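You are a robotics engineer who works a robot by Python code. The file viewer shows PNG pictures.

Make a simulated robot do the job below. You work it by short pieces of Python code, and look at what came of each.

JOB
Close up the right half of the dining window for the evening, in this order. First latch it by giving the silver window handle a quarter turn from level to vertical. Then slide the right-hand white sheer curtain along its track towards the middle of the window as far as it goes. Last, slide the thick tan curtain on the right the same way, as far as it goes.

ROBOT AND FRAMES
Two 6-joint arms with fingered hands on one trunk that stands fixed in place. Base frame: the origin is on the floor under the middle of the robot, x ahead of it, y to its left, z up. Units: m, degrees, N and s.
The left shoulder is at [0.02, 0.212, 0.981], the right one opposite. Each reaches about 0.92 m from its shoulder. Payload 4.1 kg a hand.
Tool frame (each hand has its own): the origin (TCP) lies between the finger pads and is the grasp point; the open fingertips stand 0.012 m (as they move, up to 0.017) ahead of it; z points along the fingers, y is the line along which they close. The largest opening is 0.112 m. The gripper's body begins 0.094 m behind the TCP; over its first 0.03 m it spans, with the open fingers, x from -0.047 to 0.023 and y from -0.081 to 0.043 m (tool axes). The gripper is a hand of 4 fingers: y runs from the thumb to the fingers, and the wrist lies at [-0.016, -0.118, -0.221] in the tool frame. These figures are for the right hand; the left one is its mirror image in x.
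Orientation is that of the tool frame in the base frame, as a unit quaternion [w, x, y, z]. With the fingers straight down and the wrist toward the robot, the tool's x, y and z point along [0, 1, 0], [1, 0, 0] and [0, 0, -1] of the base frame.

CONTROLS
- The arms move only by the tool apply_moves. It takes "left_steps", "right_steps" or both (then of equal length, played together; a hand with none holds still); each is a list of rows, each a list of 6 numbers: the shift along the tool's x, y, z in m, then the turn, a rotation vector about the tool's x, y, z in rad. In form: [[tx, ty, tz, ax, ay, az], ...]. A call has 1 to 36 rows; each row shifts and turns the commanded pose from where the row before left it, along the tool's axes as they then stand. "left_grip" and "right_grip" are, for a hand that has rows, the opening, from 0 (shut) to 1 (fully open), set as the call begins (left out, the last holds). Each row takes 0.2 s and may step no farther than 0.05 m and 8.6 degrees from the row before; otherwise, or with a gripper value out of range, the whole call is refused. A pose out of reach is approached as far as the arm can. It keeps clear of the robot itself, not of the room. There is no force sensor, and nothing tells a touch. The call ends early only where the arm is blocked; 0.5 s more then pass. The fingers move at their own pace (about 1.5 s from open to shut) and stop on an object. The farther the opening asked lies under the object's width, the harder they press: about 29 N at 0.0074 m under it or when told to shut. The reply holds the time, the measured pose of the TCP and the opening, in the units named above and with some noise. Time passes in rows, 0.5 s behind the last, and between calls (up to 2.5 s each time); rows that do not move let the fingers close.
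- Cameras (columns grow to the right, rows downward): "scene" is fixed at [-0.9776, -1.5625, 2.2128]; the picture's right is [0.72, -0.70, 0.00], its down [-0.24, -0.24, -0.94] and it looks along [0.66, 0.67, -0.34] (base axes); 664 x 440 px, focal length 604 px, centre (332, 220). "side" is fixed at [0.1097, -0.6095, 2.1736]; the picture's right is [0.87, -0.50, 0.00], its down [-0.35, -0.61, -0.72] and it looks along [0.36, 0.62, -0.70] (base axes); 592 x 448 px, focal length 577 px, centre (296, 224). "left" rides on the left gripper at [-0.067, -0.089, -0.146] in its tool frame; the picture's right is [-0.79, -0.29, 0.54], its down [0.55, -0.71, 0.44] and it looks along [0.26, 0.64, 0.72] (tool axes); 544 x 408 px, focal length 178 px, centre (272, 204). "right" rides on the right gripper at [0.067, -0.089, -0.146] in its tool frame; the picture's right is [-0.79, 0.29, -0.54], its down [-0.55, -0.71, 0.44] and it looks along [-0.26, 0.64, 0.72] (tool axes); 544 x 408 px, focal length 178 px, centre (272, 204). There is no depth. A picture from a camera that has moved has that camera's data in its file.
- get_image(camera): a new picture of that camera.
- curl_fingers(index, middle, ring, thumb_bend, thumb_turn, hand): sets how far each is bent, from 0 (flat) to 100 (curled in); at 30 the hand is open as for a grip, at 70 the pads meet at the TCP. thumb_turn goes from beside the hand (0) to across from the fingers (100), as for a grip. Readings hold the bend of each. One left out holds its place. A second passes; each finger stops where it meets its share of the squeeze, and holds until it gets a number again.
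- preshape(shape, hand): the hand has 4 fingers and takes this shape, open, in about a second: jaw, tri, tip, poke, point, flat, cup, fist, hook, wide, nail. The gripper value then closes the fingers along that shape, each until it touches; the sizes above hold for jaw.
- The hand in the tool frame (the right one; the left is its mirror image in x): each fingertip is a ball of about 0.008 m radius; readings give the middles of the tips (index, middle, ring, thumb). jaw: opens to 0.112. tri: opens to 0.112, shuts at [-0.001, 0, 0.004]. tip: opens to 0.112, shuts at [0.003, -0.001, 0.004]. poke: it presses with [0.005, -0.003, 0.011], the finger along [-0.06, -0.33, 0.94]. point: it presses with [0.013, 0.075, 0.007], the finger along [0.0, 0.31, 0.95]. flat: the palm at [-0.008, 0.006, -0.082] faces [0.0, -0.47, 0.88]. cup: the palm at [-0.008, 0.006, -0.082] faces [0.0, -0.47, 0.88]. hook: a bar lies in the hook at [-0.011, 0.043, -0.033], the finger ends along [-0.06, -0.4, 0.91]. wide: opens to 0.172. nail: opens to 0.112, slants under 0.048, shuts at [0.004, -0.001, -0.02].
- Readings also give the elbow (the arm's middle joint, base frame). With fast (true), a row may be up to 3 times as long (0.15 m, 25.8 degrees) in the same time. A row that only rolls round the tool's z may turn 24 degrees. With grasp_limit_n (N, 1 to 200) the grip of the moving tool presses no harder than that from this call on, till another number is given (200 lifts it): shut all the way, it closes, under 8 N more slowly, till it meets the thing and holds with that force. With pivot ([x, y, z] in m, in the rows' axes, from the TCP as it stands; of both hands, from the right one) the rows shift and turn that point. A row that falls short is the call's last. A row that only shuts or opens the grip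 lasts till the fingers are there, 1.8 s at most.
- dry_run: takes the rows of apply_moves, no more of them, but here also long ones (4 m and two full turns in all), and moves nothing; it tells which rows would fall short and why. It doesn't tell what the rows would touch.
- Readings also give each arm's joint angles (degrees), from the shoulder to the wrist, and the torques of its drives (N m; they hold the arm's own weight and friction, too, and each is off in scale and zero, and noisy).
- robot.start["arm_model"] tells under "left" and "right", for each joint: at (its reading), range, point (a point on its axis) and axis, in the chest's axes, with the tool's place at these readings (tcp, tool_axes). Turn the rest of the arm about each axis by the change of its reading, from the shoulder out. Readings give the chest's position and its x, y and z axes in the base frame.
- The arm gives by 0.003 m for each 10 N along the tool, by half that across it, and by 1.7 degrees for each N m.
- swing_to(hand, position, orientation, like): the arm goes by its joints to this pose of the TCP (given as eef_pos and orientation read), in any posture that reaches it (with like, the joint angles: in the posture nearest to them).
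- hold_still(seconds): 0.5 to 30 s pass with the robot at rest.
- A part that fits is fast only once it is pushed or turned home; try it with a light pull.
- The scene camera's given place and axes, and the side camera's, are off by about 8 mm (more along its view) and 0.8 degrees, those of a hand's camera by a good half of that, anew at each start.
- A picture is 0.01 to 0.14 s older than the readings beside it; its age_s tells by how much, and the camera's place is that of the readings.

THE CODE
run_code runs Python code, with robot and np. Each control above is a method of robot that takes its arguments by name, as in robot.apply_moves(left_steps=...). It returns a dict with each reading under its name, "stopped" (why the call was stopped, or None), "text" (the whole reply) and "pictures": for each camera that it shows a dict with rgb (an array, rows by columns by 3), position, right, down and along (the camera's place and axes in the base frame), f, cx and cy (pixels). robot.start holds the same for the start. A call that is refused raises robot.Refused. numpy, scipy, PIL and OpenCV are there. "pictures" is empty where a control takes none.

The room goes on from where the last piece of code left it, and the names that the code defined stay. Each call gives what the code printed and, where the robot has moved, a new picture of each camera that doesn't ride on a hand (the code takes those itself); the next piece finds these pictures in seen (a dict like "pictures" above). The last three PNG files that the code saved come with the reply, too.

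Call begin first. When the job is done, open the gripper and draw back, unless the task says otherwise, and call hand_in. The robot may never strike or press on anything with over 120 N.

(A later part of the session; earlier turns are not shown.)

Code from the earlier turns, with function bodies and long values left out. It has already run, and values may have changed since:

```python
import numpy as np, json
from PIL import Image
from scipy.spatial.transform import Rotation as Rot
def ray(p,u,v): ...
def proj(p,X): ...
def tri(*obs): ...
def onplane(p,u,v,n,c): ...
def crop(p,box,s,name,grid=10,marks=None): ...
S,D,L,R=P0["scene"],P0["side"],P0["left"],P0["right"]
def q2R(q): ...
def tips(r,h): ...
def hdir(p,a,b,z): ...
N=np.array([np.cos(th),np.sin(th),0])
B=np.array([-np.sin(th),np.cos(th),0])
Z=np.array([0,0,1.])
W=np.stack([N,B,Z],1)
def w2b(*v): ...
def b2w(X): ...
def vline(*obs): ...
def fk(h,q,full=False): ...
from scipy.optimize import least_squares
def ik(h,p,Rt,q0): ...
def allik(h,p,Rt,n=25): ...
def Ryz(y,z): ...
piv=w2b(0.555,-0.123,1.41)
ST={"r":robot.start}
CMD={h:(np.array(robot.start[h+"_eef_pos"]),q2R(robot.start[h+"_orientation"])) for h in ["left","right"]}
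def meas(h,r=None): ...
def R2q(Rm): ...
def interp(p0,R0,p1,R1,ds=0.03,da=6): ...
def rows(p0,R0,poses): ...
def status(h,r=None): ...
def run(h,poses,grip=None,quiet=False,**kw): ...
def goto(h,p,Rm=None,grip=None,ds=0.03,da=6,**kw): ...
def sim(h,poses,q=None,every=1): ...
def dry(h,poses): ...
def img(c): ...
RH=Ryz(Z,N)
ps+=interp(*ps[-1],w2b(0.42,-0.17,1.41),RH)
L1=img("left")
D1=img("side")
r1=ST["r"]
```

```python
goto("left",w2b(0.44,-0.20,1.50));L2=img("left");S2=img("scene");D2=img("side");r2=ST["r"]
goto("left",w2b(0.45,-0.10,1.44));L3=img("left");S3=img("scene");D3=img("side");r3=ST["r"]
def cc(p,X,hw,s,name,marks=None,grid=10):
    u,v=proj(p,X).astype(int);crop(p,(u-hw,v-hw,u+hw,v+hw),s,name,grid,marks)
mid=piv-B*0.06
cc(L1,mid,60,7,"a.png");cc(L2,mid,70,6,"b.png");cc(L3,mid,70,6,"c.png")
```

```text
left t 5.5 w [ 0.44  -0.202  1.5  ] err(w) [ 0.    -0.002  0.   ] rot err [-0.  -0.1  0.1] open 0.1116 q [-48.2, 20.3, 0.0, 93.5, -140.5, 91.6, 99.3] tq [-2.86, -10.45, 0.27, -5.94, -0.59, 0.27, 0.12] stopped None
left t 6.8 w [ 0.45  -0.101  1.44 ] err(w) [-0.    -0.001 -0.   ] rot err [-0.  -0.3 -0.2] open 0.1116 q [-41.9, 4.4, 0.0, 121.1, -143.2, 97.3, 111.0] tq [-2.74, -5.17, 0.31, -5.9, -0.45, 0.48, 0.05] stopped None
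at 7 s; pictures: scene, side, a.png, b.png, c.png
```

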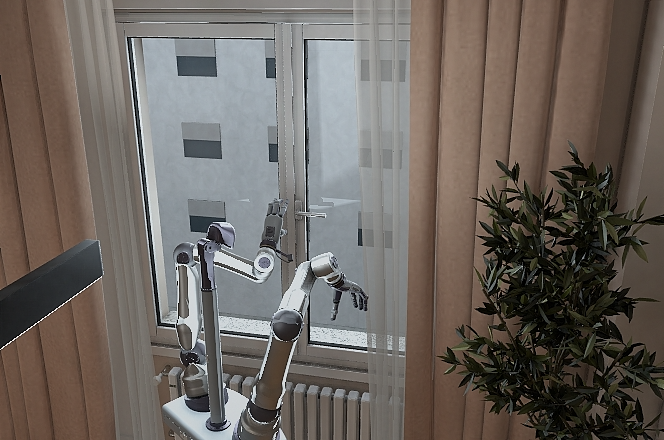

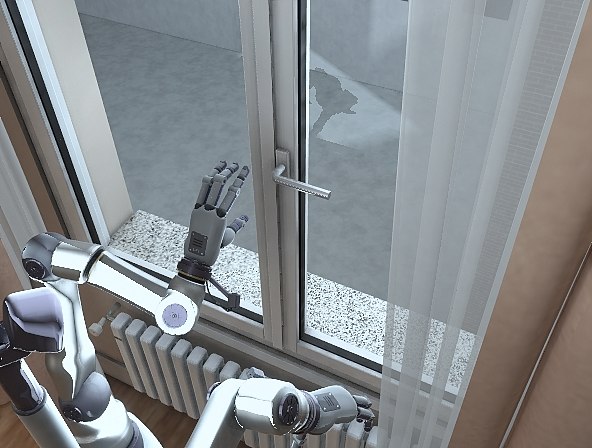

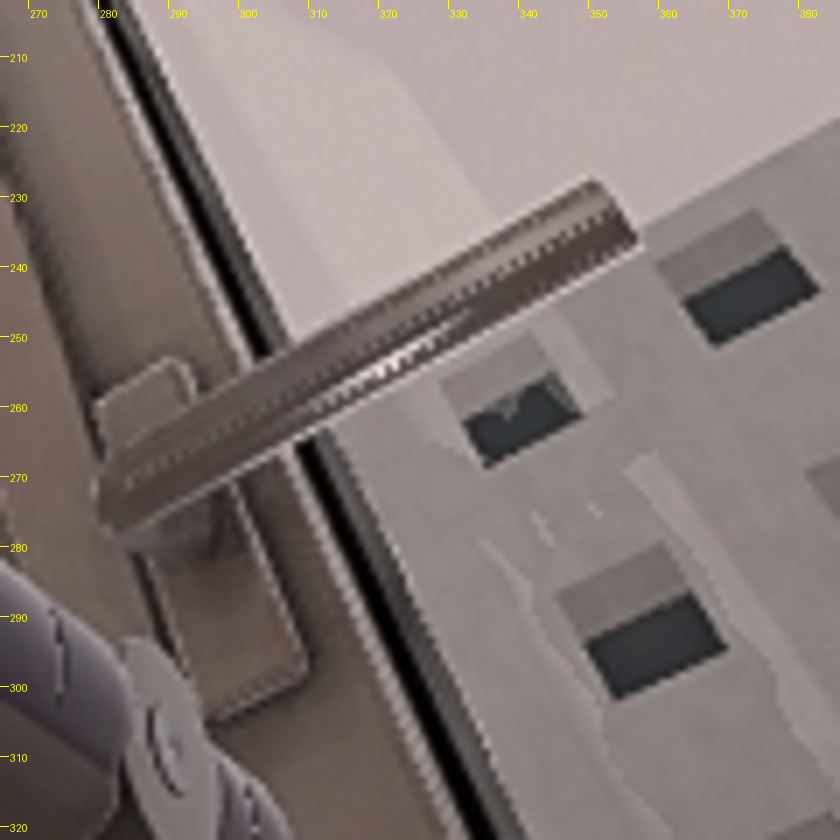

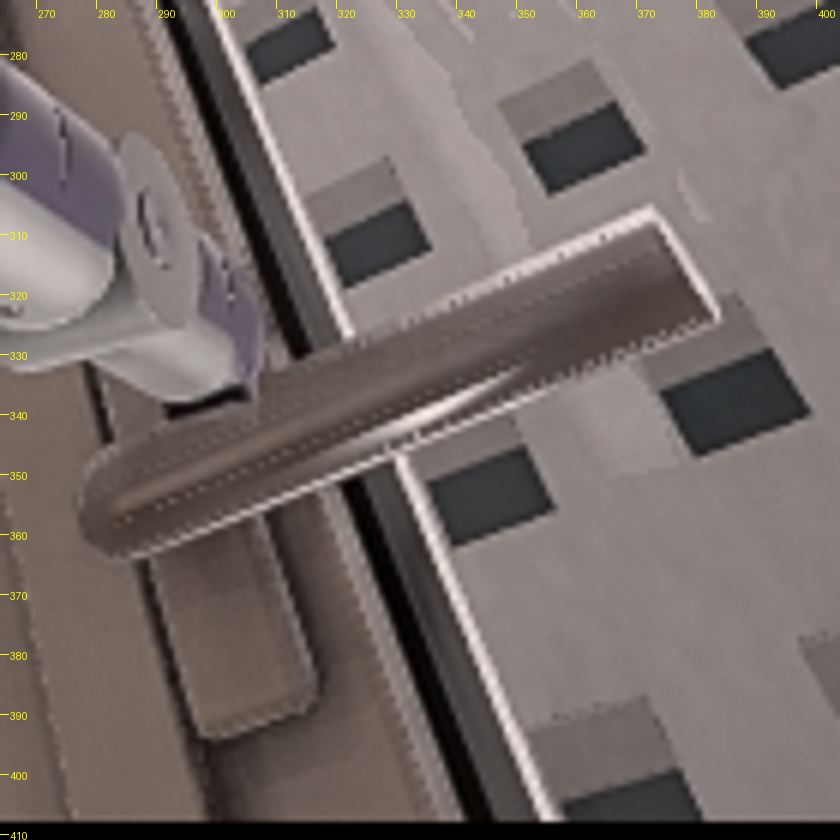

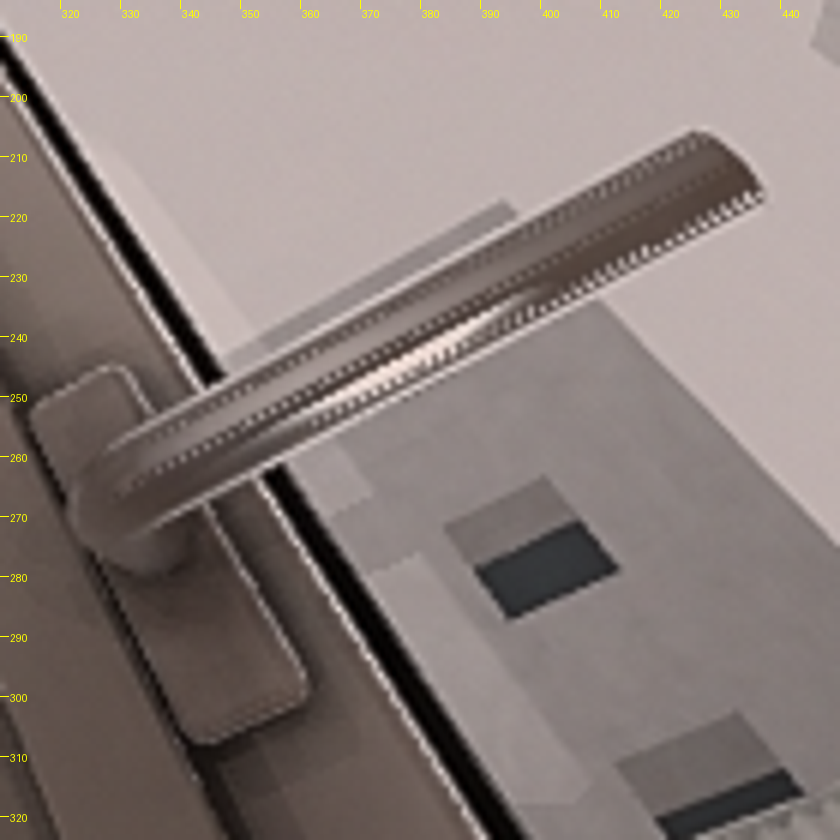

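```python
def tw(*o):
    X,e=tri(*o);return b2w(X),e
print("tip",tw((L1,354,232.5),(L2,378,314.5),(L3,431,211.5)))
print("tip+side",tw((L1,354,232.5),(L2,378,314.5),(L3,431,211.5),(D,329.5-3,195.5-2.5)))
print("bend",tw((L1,285,271),(L2,286,354),(L3,328,266)))
print("bend+side",tw((L1,285,271),(L2,286,354),(L3,328,266),(D,275.5-3,176-2.5)))
print("plate bottom mid",tw((L1,303,301.5),(L2,307,391),(L3,352.5,304)))
print("plate top mid",tw((L1,285.5,256),(L3,322,248.5),(D,282-3,151.5-2.5)))
print("neck base",tw((L1,292,277),(L3,335,273),(D,282-3,168-2.5)))
crop(D3,(190,140,290,260),8,"a.png",marks=tips(r3,"left"))
crop(D1,(200,170,300,290),8,"b.png",marks=tips(r1,"left"))
```

```text
tip (array([ 0.522, -0.244,  1.417]), [0.0023, 0.0016, 0.0009])
tip+side (array([ 0.541, -0.245,  1.422]), [0.0032, 0.0047, 0.0064, 0.005])
bend (array([ 0.531, -0.126,  1.418]), [0.0026, 0.0037, 0.0011])
bend+side (array([ 0.548, -0.119,  1.423]), [0.0044, 0.0062, 0.0026, 0.0028])
plate bottom mid (array([ 0.566, -0.122,  1.377]), [0.0021, 0.0012, 0.001])
plate top mid (array([ 0.583, -0.116,  1.464]), [0.0042, 0.003, 0.0015])
neck base (array([ 0.581, -0.116,  1.422]), [0.0051, 0.0036, 0.0019])
at 7 s; pictures: a.png, b.png
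```

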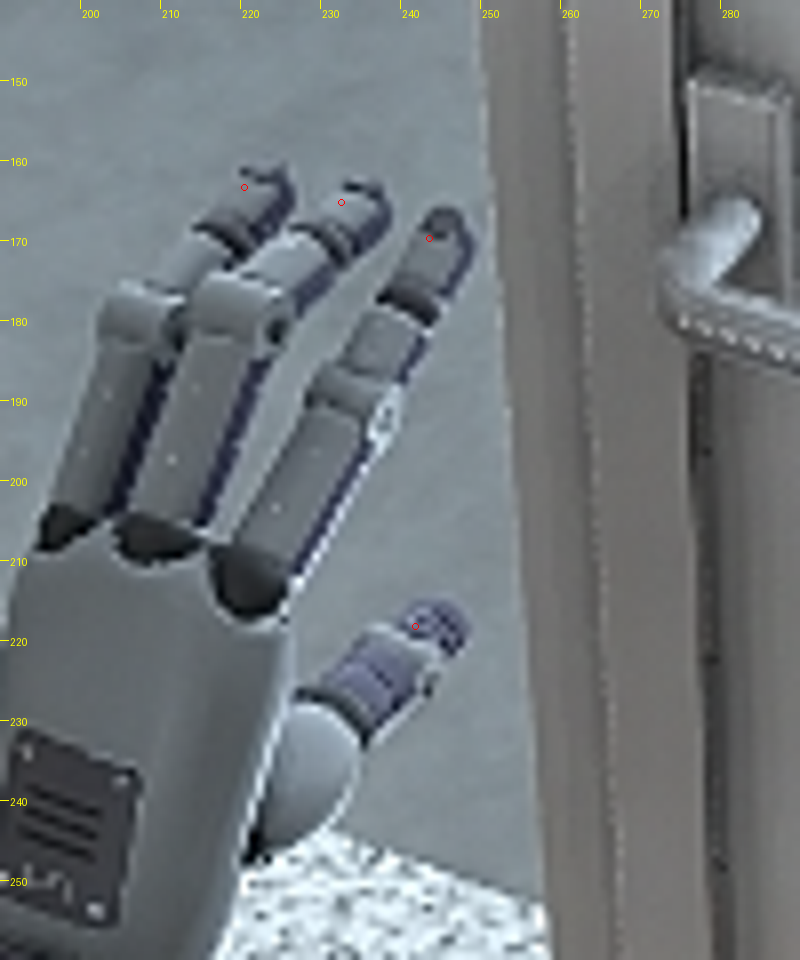

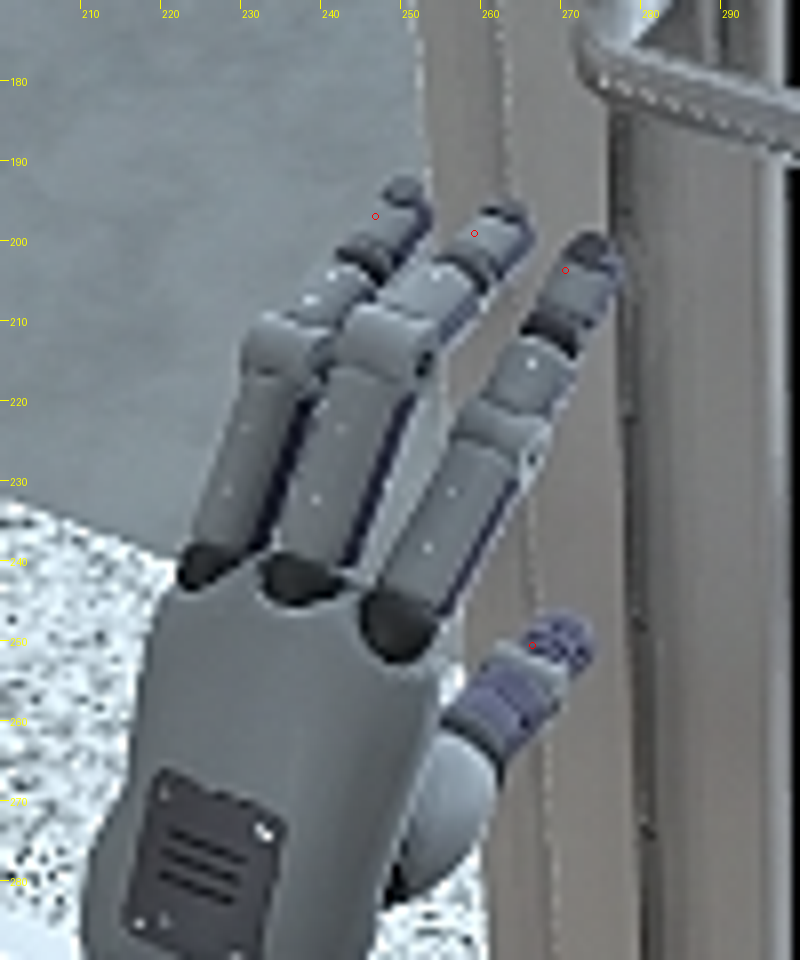

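```python
# camera corrections: 3 shift + 3 turn in the camera's own axes
def corr(p,x):
    A=np.stack([p["right"],p["down"],p["along"]],1)
    A2=A@Rot.from_rotvec(x[3:6]).as_matrix()
    q=dict(p);q["position"]=p["position"]+A@x[:3];q["right"],q["down"],q["along"]=A2.T
    return q
T0l,T0r=tips(robot.start,"left"),tips(robot.start,"right");T1=tips(r1,"left");T3=tips(r3,"left")
known=[("side",D,T3[2],223,164.5),("side",D,T3[1],235,166),("side",D,T3[0],245.5,170),("side",D,T3[3],244.5,218.5),
("side",D,T1[2],250,196),("side",D,T1[1],262.5,198.5),("side",D,T1[0],274,203),("side",D,T1[3],270,250.5),
("side",D,T0l[3],200,286),("side",D,T0l[0],254,268),("side",D,T0r[2],367,428),
("scene",S,T0l[3],259,281),("scene",S,T0l[0],285.5,273),("scene",S,T0r[3],333,318.5),("scene",S,T0r[0],356,306),("scene",S,T0r[1],361,308),("scene",S,T0r[2],365.5,309),
("left",L1,T1[0],265.5,195.5),("left",L1,T1[1],251,205.5),("left",L1,T1[2],234,214.5)]
unk={"tip":[("left",L1,354,232.5),("left",L2,378,314.5),("left",L3,431,211.5),("side",D,329.5,195.5),("scene",S,326,215.5)],
"bend":[("left",L1,285,271),("left",L2,286,354),("left",L3,328,266),("side",D,275.5,176),("scene",S,296.5,213.5)],
"pbot":[("left",L1,303,301.5),("left",L2,307,391),("left",L3,352.5,304),("scene",S,298.5,220)],
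"ptop":[("left",L1,285.5,256),("left",L3,322,248.5),("side",D,282,152),("scene",S,298.5,201)],
"gBL":[("scene",S,309,343),("side",D,300,340),("right",R,89,145),("left",L,319,225)],
"gTL":[("scene",S,304.5,39),("left",L1,242,118)]}
cams=["scene","side","left","right"]
def BA(known,unk):
    names=list(unk);X0=[tri(*[o[1:] for o in unk[n]])[0] for n in names]
    def f(x):
        C={c:x[6*i:6*i+6] for i,c in enumerate(cams)};res=[]
        for c,p,X,u,v in known: res+=list((proj(corr(p,C[c]),X)-[u,v])/1.2)
        for j,n in enumerate(names):
            for c,p,u,v in unk[n]: res+=list((proj(corr(p,C[c]),x[24+3*j:27+3*j])-[u,v])/1.0)
        for c in cams:
            k=1 if c in("scene","side") else .6
            res+=list(C[c]/(k*np.array([.006,.006,.012,.01,.01,.01])))
        return np.array(res)
    s=least_squares(f,np.r_[np.zeros(24),np.ravel(X0)],x_scale=.01)
    C={c:s.x[6*i:6*i+6] for i,c in enumerate(cams)}
    return C,{n:s.x[24+3*j:27+3*j] for j,n in enumerate(names)},s
C,XX,s=BA(known,unk)
for c in cams:print(c,C[c][:3]*1000,np.degrees(C[c][3:]))
for n in XX:print(n,b2w(XX[n]))
print(s.fun.round(1))
print(L1["position"],r1["left_eef_pos"],L2["position"],r2["left_eef_pos"],L3["position"],r3["left_eef_pos"])
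```

```text
scene [-0.091 -0.865 -0.045] [ 0.217 -0.281 -0.229]
side [-1.964  3.236  4.658] [ 0.162 -0.201  0.209]
left [ 1.636 -0.841 13.068] [-0.06   0.546  0.274]
right [ 0.175 -1.311 -1.042] [ 0.106 -0.007  0.106]
tip [ 0.536 -0.245  1.424]
bend [ 0.543 -0.125  1.425]
pbot [ 0.578 -0.121  1.385]
ptop [ 0.576 -0.121  1.463]
gBL [ 0.602 -0.151  0.793]
gTL [ 0.602 -0.148  2.095]
[ 0.2 -0.9  0.3 -0.6  0.8 -0.3  0.1 -0.  -0.3  0.8 -0.3  0.4 -0.3  0.6 -0.4  0.4 -0.3 -0.6 -0.3 -0.1  0.4 -0.1 -0.1 -0.3  0.  -0.   0.3 -0.3  0.3
 -0.2  0.1  0.1  0.   0.2  0.5 -0.1 -0.5  0.  -0.5  0.1  2.1 -0.8  0.1  0.1 -1.4  0.3 -0.6  0.6 -0.4  0.5  1.5  0.8 -2.4 -0.6  1.   0.3  0.5  0.3
  0.5 -0.6  1.2 -0.4 -0.1  0.6 -0.9 -0.2  0.2 -0.4  1.1  0.  -0.6 -0.2 -0.3 -0.1 -0.2  0.6 -0.3  0.2  0.5 -0.4  0.  -0.3  0.6  0.4 -0.3  0.   0.3
 -0.1 -0.  -0.1 -0.   0.4 -0.5 -0.4 -0.3  0.5  0.4  0.3 -0.4  0.4  0.5 -0.2  1.8 -0.2  1.6  0.8  0.  -0.4 -0.1  0.3 -0.   0.3]
[ 0.358 -0.048  1.321] [0.4449, 0.0895, 1.408] [ 0.393 -0.062  1.411] [0.4782, 0.0755, 1.5001] [0.346 0.028 1.351] [0.4304, 0.1653, 1.4399]
at 7 s; pictures: none, as the robot has not moved
```

```python
_img=img
def img(c): return corr(robot.get_image(camera=c)["pictures"][c],C[c])
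piv=w2b(0.541,-0.122,1.424)
goto("left",w2b(0.47,-0.205,1.424),grip=0.6)
goto("left",w2b(0.505,-0.205,1.424),ds=0.015)
L4=img("left");D4=img("side");r4=ST["r"]
mk=tips(r4,"left")+[piv,piv-B*0.123]
cc(L4,piv-B*.07,90,5,"a.png",mk);cc(D4,piv-B*.07,60,7,"b.png",mk)
print(r4["left_fingertips"])
```

```text
left t 8.1 w [ 0.47  -0.207  1.423] err(w) [ 0.    -0.002 -0.001] rot err [-0.  -0.1  0.1] open 0.0658 q [-42.0, 21.5, 0.0, 105.3, -142.7, 98.6, 111.6] tq [-3.29, -11.23, 0.33, -5.89, -0.59, 0.33, 0.14] stopped None
left t 9.1 w [ 0.506 -0.208  1.423] err(w) [ 0.001 -0.003 -0.001] rot err [-0.  -0.1  0.1] open 0.0681 q [-37.4, 22.1, 0.0, 102.5, -145.2, 94.6, 113.3] tq [-3.93, -11.24, 0.27, -6.23, -0.58, 0.37, 0.14] stopped None
[[-0.01, 0.0411, 0.0051], [0.0113, 0.042, 0.0034], [0.0315, 0.042, -0.0001], [-0.0002, -0.0418, 0.0034]]
at 9 s; pictures: scene, side, a.png, b.png
```

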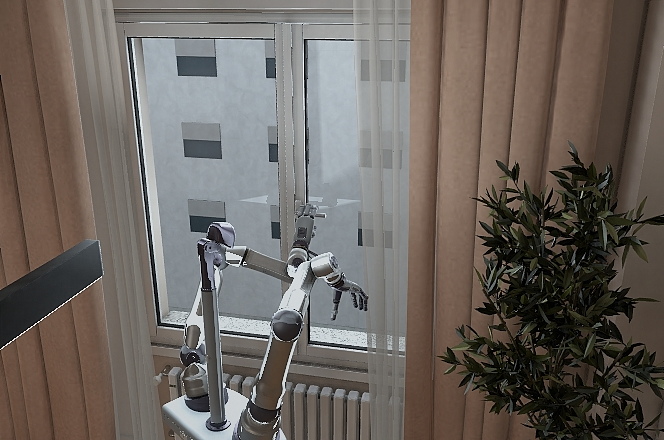

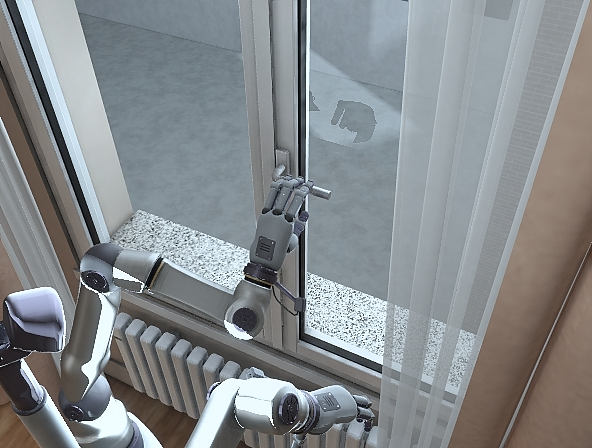

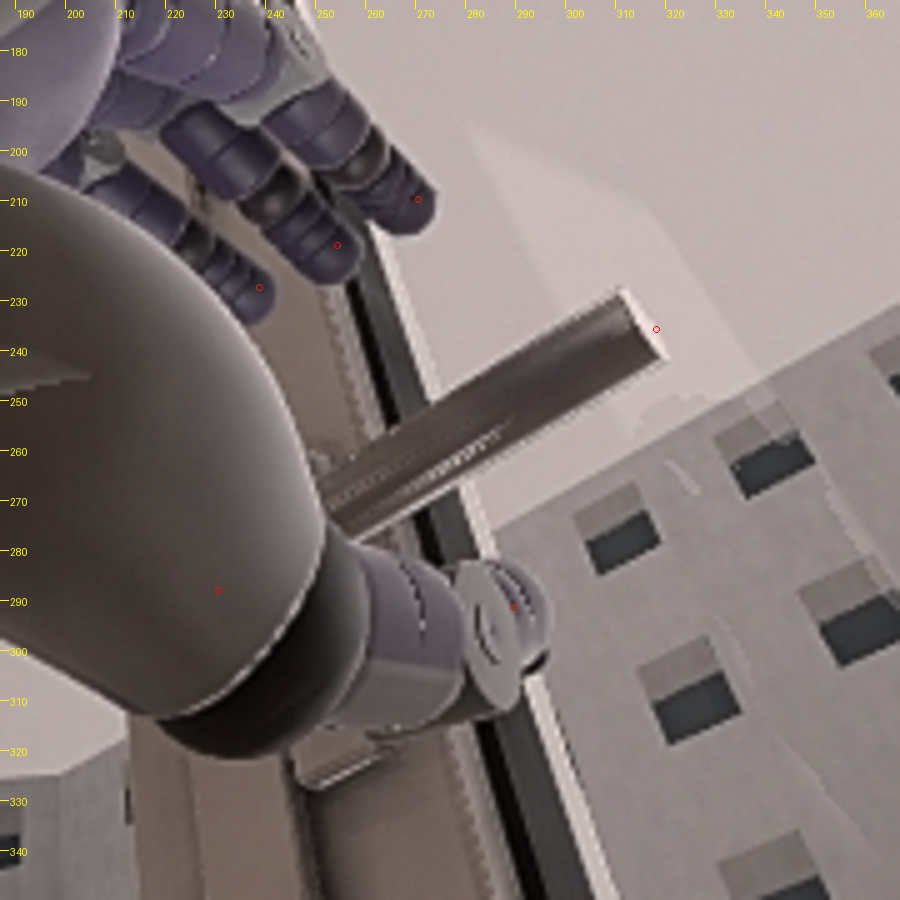

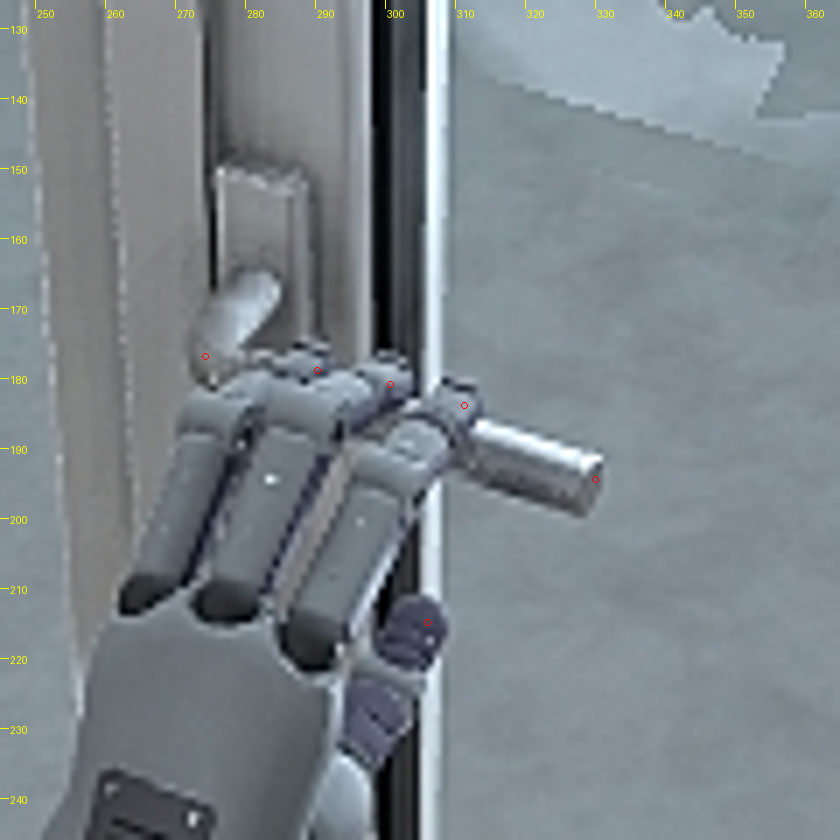

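```python
goto("left",w2b(0.543,-0.204,1.425),ds=0.012)
L5=img("left")
run("left",[CMD["left"]],grip=0.0)
run("left",[CMD["left"]]*2)
L6=img("left");D6=img("side");r6=ST["r"]
mk=tips(r6,"left")+[piv,piv-B*0.123]
cc(L6,piv-B*.07,90,5,"a.png",mk);cc(D6,piv-B*.07,60,7,"b.png",mk)
print(r6["left_fingertips"],r6["left_bend"])
G0=CMD["left"]
def arc(a0,a1,step=4):
    n=int(np.ceil(abs(a1-a0)/step));out=[]
    for a in np.linspace(a0,a1,n+1)[1:]:
        Rr=Rot.from_rotvec(N*np.radians(a)).as_matrix();out.append((piv+Rr@(G0[0]-piv),Rr@G0[1]))
    return out
sim("left",arc(0,92),every=3);dry("left",arc(0,92))
```

```text
left t 10.2 w [ 0.544 -0.206  1.425] err(w) [ 0.001 -0.002 -0.001] rot err [ 0.  -0.2 -0.1] open 0.0681 q [-32.8, 23.1, 0.0, 98.7, -147.7, 90.1, 115.0] tq [-4.36, -12.69, 0.31, -5.87, -0.49, 0.43, 0.14] stopped None
left t 12.9 w [ 0.545 -0.205  1.425] err(w) [ 0.002 -0.001 -0.001] rot err [-0.  -0.1  0.1] open 0.0067 q [-32.8, 23.0, 0.0, 98.7, -147.7, 90.0, 115.0] tq [-4.94, -12.0, 0.38, -5.84, -0.77, 0.59, 0.16] stopped None
left t 13.5 w [ 0.545 -0.205  1.424] err(w) [ 0.002 -0.001 -0.001] rot err [ 0.  -0.1  0. ] open 0.0056 q [-32.7, 23.0, 0.0, 98.8, -147.8, 89.9, 115.0] tq [-5.64, -12.63, 0.32, -5.84, -0.82, 0.61, 0.15] stopped None
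[[-0.0075, 0.0098, 0.0045], [0.0115, 0.009, 0.0039], [0.0292, 0.0128, -0.0017], [-0.0004, -0.0102, 0.0022]] [69.0, 69.0, 67.0, 67.0, 100.0]
0 [ 0.543 -0.204  1.419] [ -32.   22.    0.  101. -149.   88.  113.] 0.0 elb [0.27  0.109 1.325] wr [ 0.322 -0.179  1.302]
3 [ 0.543 -0.201  1.402] [ -30.   18.    0.  107. -153.   82.  106.] 0.0 elb [0.267 0.134 1.329] wr [ 0.322 -0.153  1.293]
6 [ 0.543 -0.195  1.386] [ -28.   14.    0.  111. -156.   75.   98.] 0.0 elb [0.262 0.159 1.333] wr [ 0.322 -0.125  1.29 ]
9 [ 0.543 -0.185  1.372] [ -26.   10.    0.  114. -158.   66.   90.] 0.0 elb [0.253 0.185 1.335] wr [ 0.322 -0.097  1.292]
12 [ 0.543 -0.173  1.36 ] [ -25.    6.    0.  116. -158.   57.   80.] 0.0 elb [0.243 0.21  1.336] wr [ 0.322 -0.07   1.3  ]
15 [ 0.543 -0.159  1.351] [ -24.    2.    0.  117. -156.   47.   69.] 0.0 elb [0.231 0.232 1.336] wr [ 0.322 -0.045  1.314]
18 [ 0.543 -0.143  1.345] [ -23.   -2.    0.  118. -150.   37.   54.] 0.0 elb [0.219 0.251 1.335] wr [ 0.322 -0.024  1.332]
21 [ 0.543 -0.126  1.342] [ -25.   -4.    0.  117. -135.   31.   31.] 0.0 elb [0.209 0.265 1.333] wr [ 0.322 -0.007  1.354]
22 [ 0.543 -0.12   1.342] [ -26.   -5.    0.  117. -128.   30.   22.] 0.0 elb [0.207 0.269 1.333] wr [ 0.322 -0.003  1.363]
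every row is in reach
left fingertips at the last pose, as now bent (base frame): [[0.528, 0.193, 1.334], [0.528, 0.193, 1.352], [0.526, 0.186, 1.371], [0.515, 0.208, 1.342]]
at 14 s; pictures: scene, side, a.png, b.png
```

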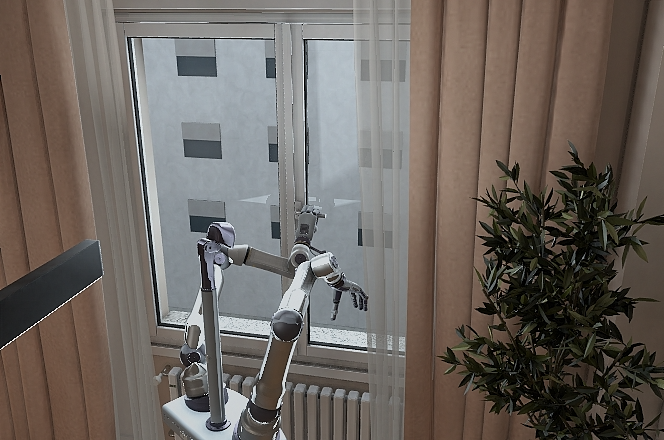

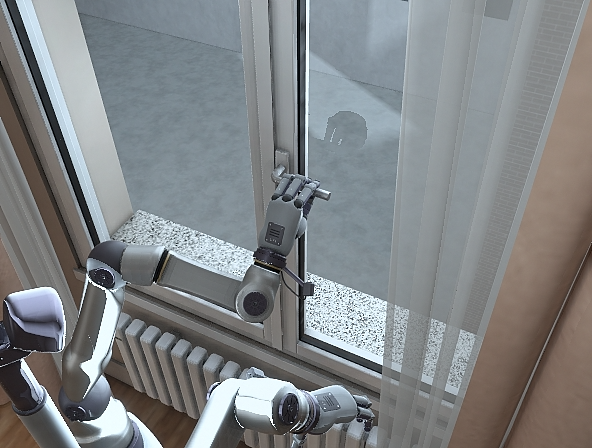

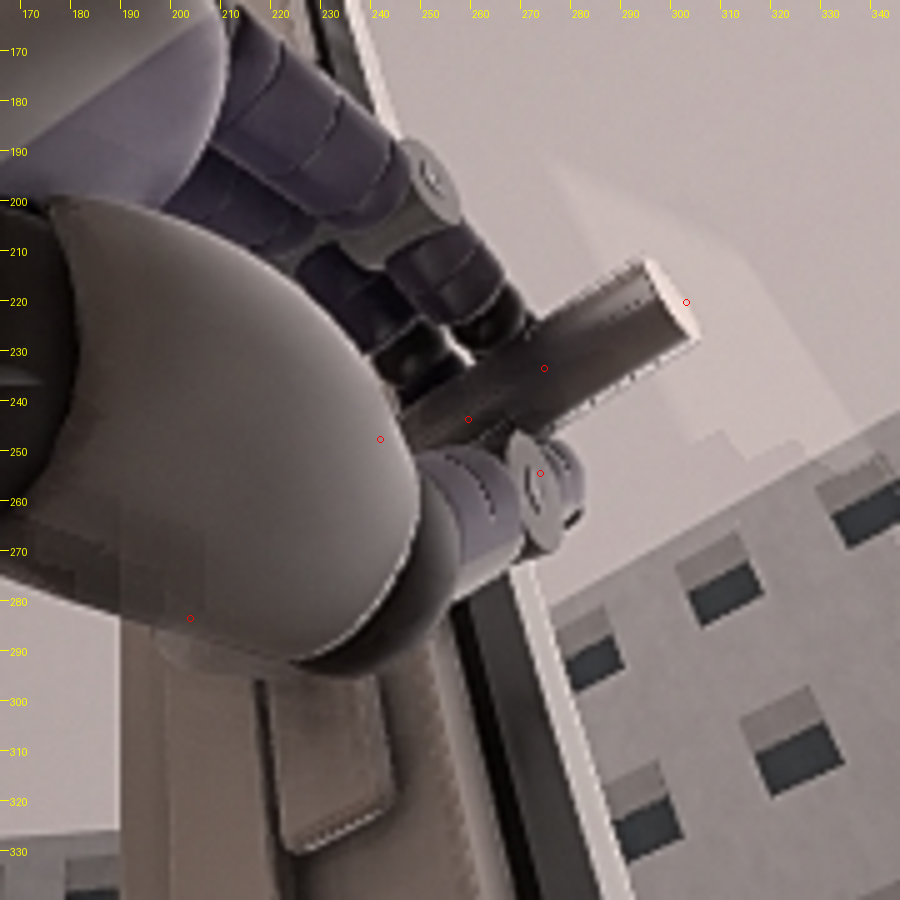

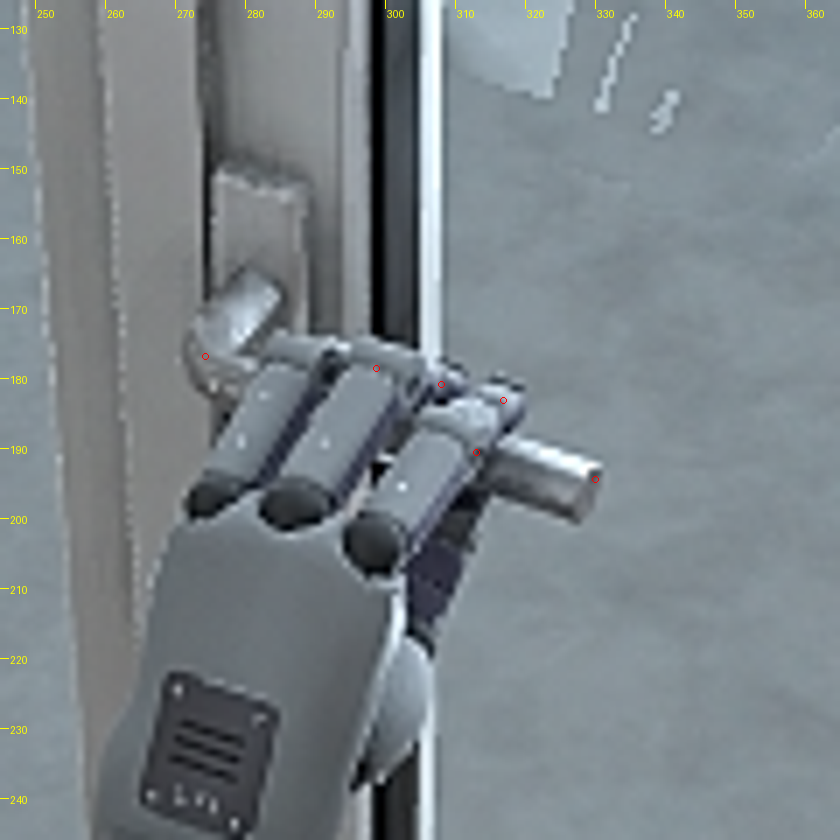

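```python
import cv2
def shift(pa,pb,box):
    a=cv2.cvtColor(np.ascontiguousarray(pa["rgb"]),cv2.COLOR_RGB2GRAY).astype(np.float32)[box[1]:box[3],box[0]:box[2]]
    b=cv2.cvtColor(np.ascontiguousarray(pb["rgb"]),cv2.COLOR_RGB2GRAY).astype(np.float32)[box[1]:box[3],box[0]:box[2]]
    M=np.eye(2,3,dtype=np.float32)
    try: _,M=cv2.findTransformECC(a,b,M,cv2.MOTION_TRANSLATION,(3,100,1e-5),None,1)
    except Exception as e: return None
    return M[:,2]
print("plate",shift(D,D6,(274,143,295,168)),"corner",shift(D,D6,(292,325,330,360)),"left sash",shift(D,D6,(70,200,130,260)))
print("plate",shift(D,D4,(274,143,295,168)),"corner",shift(D,D4,(292,325,330,360)))
def pair(ps,box,s,name):
    ims=[Image.fromarray(p["rgb"]).crop(box) for p in ps];w,h=ims[0].size
    o=Image.new("RGB",(w*s*len(ps),h*s))
    for i,im in enumerate(ims):o.paste(im.resize((w*s,h*s),Image.BICUBIC),(i*w*s,0))
    o.save(name)
pair([D,D6],(255,100,320,180),8,"a.png");pair([D,D6],(255,310,330,380),8,"b.png")
```

```text
plate [-1.766  1.622] corner [-0.29   0.482] left sash [0.223 0.56 ]
plate [-0.04   0.025] corner [-0.004  0.009]
at 14 s; pictures: a.png, b.png
```

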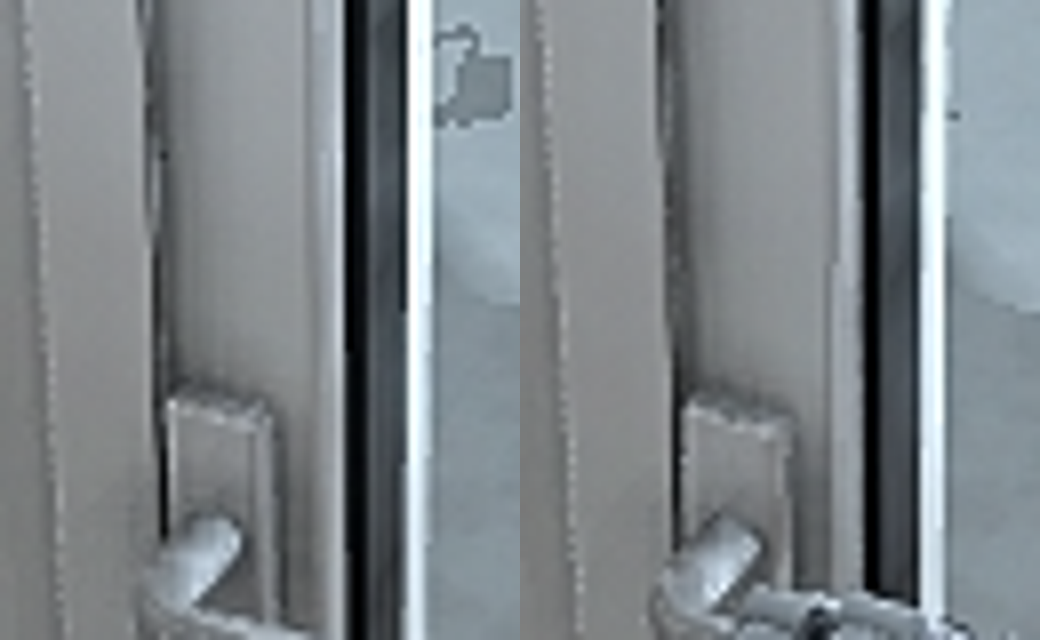

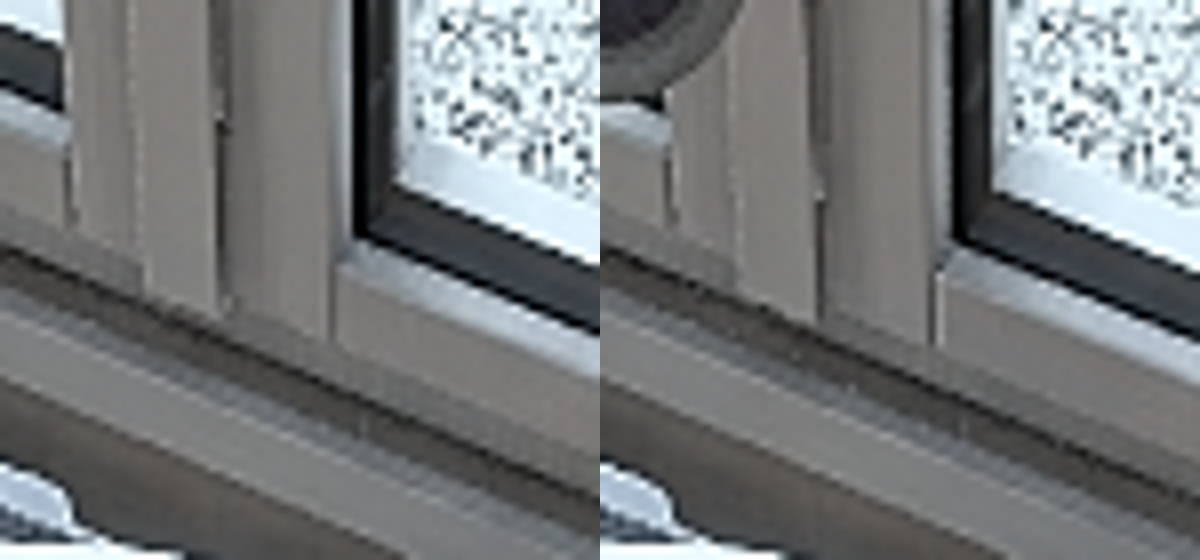

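```python
for a in [0.547,0.551]:
    goto("left",w2b(a,-0.204,1.425))
    d=img("side")
    print(a,"plate",shift(D,d,(274,143,295,166)),"corner",shift(D,d,(292,325,330,360)),"stile",shift(D,d,(240,20,312,90)),ST["r"]["left_bend"])
D7=d;L7=img("left")
pair([D,D6,D7],(260,130,340,210),5,"a.png");cc(L7,piv-B*.07,90,5,"b.png")
```

```text
left t 14.2 w [ 0.549 -0.206  1.423] err(w) [ 0.002 -0.002 -0.002] rot err [-0.1 -0.1  0. ] open 0.0058 q [-32.2, 23.3, 0.0, 98.3, -148.0, 89.6, 115.3] tq [-6.38, -12.32, 0.28, -5.64, -0.92, 0.61, 0.14] stopped None
0.547 plate [-0.047  0.843] corner [-0.328  0.6  ] stile [-0.707 -0.294] [70.0, 71.0, 69.0, 67.0, 100.0]
left t 14.7 w [ 0.551 -0.206  1.424] err(w) [ 0.    -0.002 -0.001] rot err [-0.1 -0.1  0. ] open 0.006 q [-31.9, 23.3, 0.0, 98.0, -148.2, 89.2, 115.5] tq [-5.11, -13.18, 0.23, -7.11, -0.95, 0.73, 0.09] stopped None
0.551 plate [-0.143  0.269] corner [-0.189  0.146] stile [-0.211  1.338] [71.0, 71.0, 69.0, 67.0, 100.0]
at 15 s; pictures: scene, side, a.png, b.png
```

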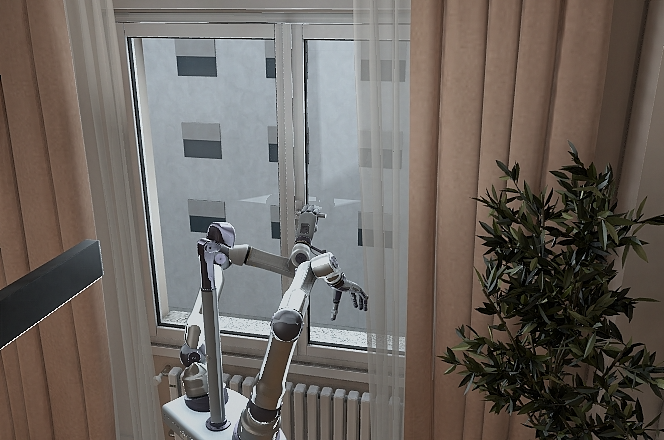

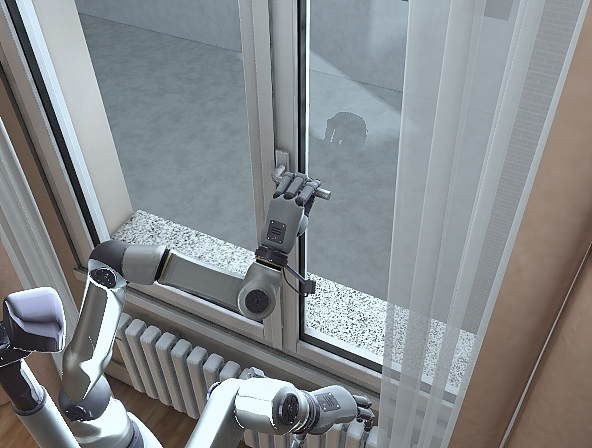

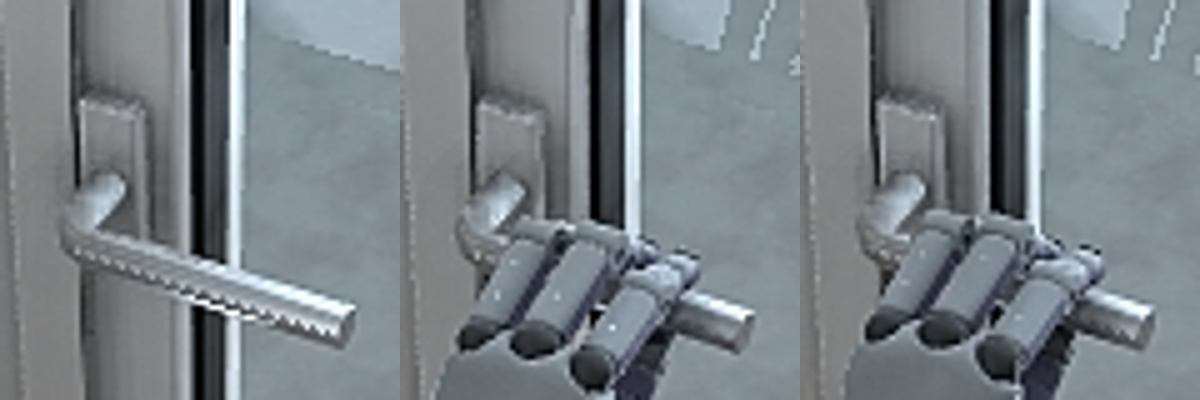

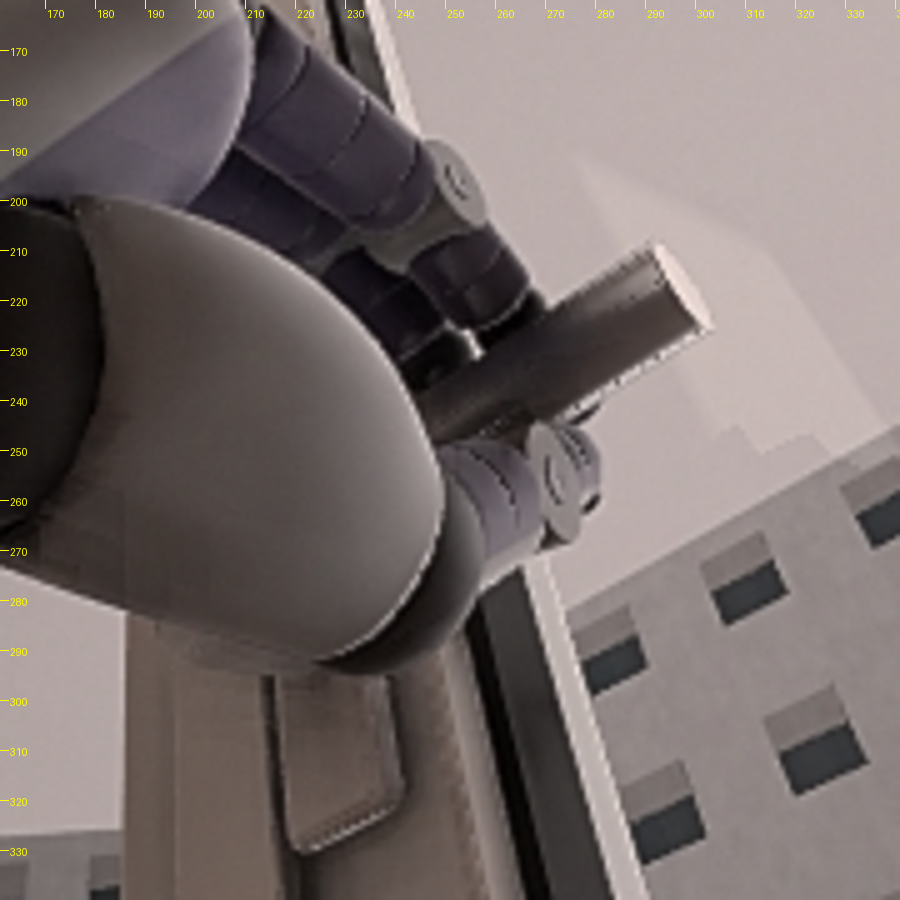

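```python
goto("left",w2b(0.554,-0.204,1.425))
def sash():
    d=img("side");print("   plate",shift(D,d,(274,143,295,164)),"corner",shift(D,d,(292,325,330,360)),ST["r"]["left_bend"]);return d
sash()
G0=CMD["left"]
run("left",arc(0,8,2.7));sash()
run("left",arc(8,20,3));d=sash()
l=img("left")
pair([D,d],(240,130,350,250),5,"a.png");cc(l,meas("left")[0],90,5,"b.png")
```

```text
left t 15.3 w [ 0.554 -0.204  1.425] err(w) [-0.  0. -0.] rot err [-0.1 -0.3 -0.1] open 0.006 q [-31.6, 23.4, 0.0, 97.8, -148.4, 89.0, 115.7] tq [-3.95, -13.05, 0.25, -6.95, -0.33, 0.72, -0.01] stopped None
   plate [-0.094  0.055] corner [ 0.003 -0.006] [71.0, 72.0, 70.0, 67.0, 100.0]
left t 16.5 w [ 0.553 -0.204  1.414] err(w) [-0.001 -0.     0.   ] rot err [-0.2 -0.1  0.1] open 0.006 q [-30.5, 21.0, 0.0, 101.6, -150.8, 85.2, 110.9] tq [-3.16, -11.8, 0.4, -5.18, 0.08, 0.7, -0.09] stopped None
   plate [-0.196  0.305] corner [-0.172  0.135] [71.0, 72.0, 70.0, 67.0, 100.0]
left t 17.6 w [ 0.554 -0.201  1.396] err(w) [ 0.    -0.001 -0.001] rot err [-0.3 -0.  -0.1] open 0.0054 q [-28.2, 17.2, 0.0, 106.9, -154.6, 78.9, 104.3] tq [-4.01, -10.47, 0.34, -6.56, -0.17, 0.53, 0.03] stopped None
   plate [-0.037  0.076] corner [-0.021  0.016] [71.0, 72.0, 70.0, 67.0, 100.0]
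at 18 s; pictures: scene, side, a.png, b.png
```

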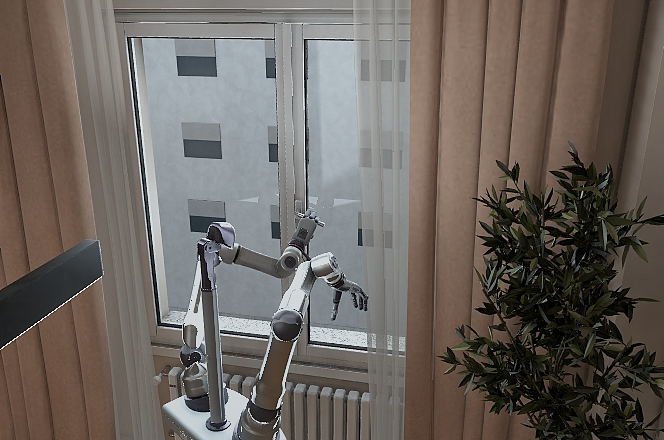

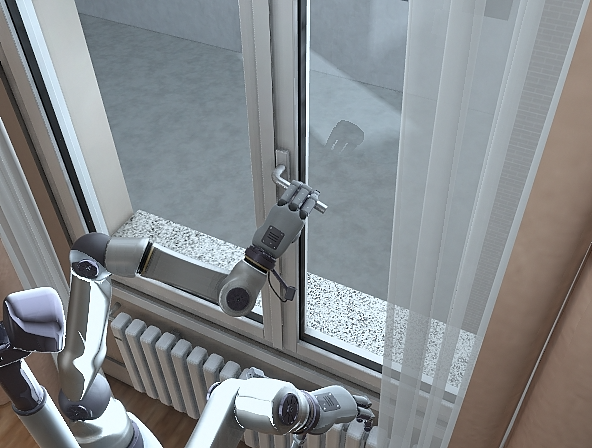

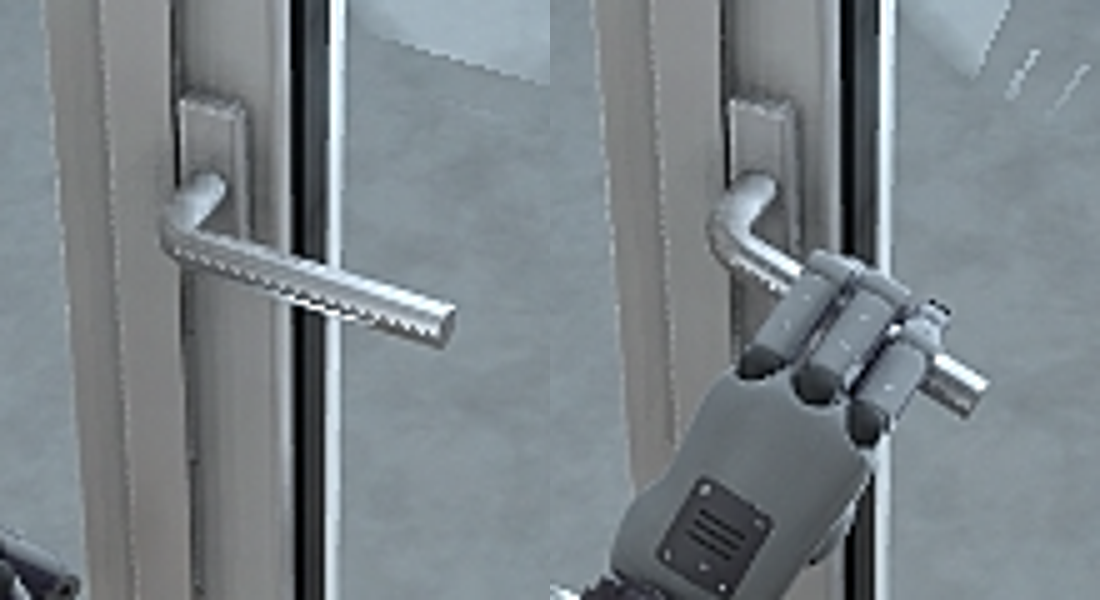

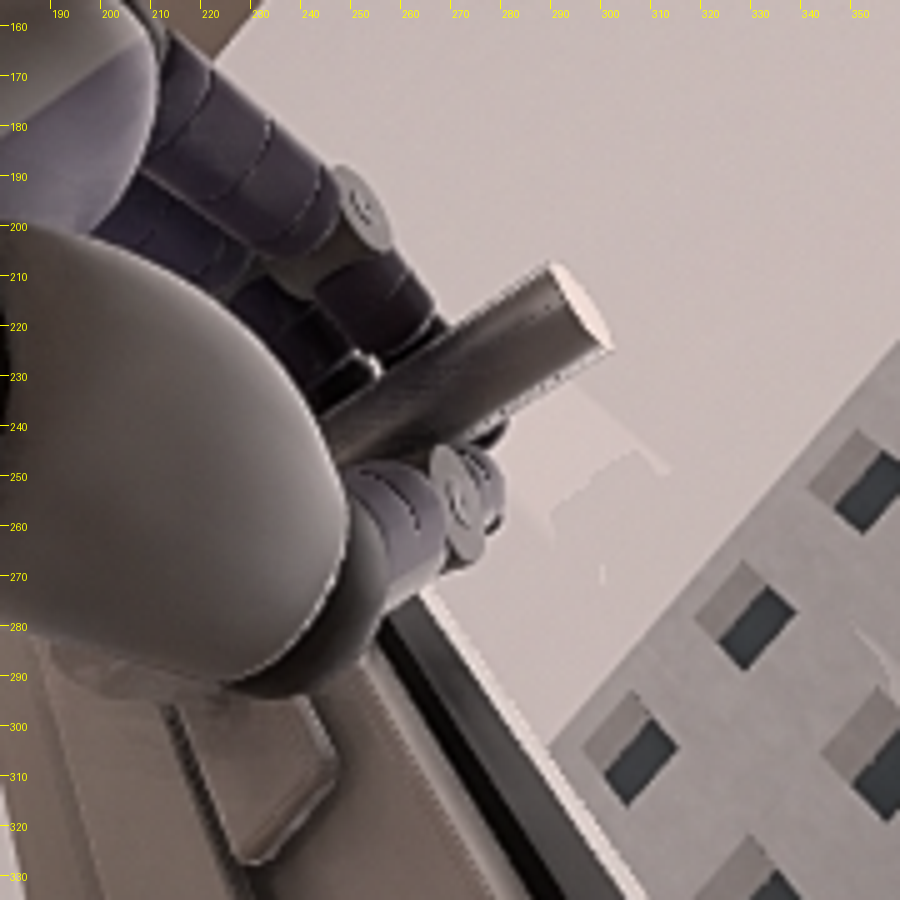

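```python
G0=(G0[0]+N*0.001,G0[1])
for a0,a1 in [(20,40),(40,60),(60,78),(78,90)]:
    r=run("left",arc(a0,a1,3));d=sash()
    if r["stopped"] or np.linalg.norm(meas("left")[0]-CMD["left"][0])>0.006:break
l=img("left");s_=img("scene")
pair([D,d],(230,130,340,260),5,"a.png");cc(l,meas("left")[0],110,4,"b.png");pair([S,s_],(260,180,340,270),6,"c.png")
```

```text
left t 19.5 w [ 0.555 -0.186  1.372] err(w) [-0. -0.  0.] rot err [-0.2 -0.2  0.1] open 0.0053 q [-25.0, 10.7, 0.0, 112.7, -158.7, 65.4, 90.9] tq [-3.15, -9.82, 0.26, -6.2, -0.2, 0.78, 0.01] stopped None
   plate [-0.023  0.057] corner [ 0.004 -0.   ] [71.0, 72.0, 70.0, 68.0, 100.0]
left t 21.5 w [ 0.555 -0.165  1.351] err(w) [-0.    -0.001 -0.002] rot err [-0.2 -0.1 -0.1] open 0.0048 q [-22.0, 3.7, 0.0, 115.6, -159.3, 48.5, 75.1] tq [-2.56, -9.36, 0.35, -7.35, -0.01, 1.32, -0.11] stopped None
   plate [-0.027  0.016] corner [0.005 0.   ] [71.0, 72.0, 71.0, 68.0, 100.0]
left t 23.1 w [ 0.556 -0.142  1.344] err(w) [ 0.001 -0.002 -0.   ] rot err [-0.4  0.  -0. ] open 0.0041 q [-21.4, -1.2, 0.0, 115.9, -150.8, 34.7, 53.2] tq [-2.29, -8.93, 0.34, -7.63, -0.25, 1.33, -0.07] stopped None
   plate [-0.211  0.522] corner [-0.138  0.094] [71.0, 72.0, 71.0, 68.0, 100.0]
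left t 24.4 w [ 0.555 -0.123  1.341] err(w) [ 0.    -0.    -0.001] rot err [ 0.   0.  -0.2] open 0.0037 q [-22.8, -4.0, 0.0, 115.9, -135.0, 28.1, 29.1] tq [-4.22, -7.75, 0.29, -9.58, -0.82, 0.88, -0.12] stopped None
   plate [-0.002  0.295] corner [-0.161  0.189] [72.0, 73.0, 72.0, 68.0, 100.0]
at 24 s; pictures: scene, side, a.png, b.png, c.png
```

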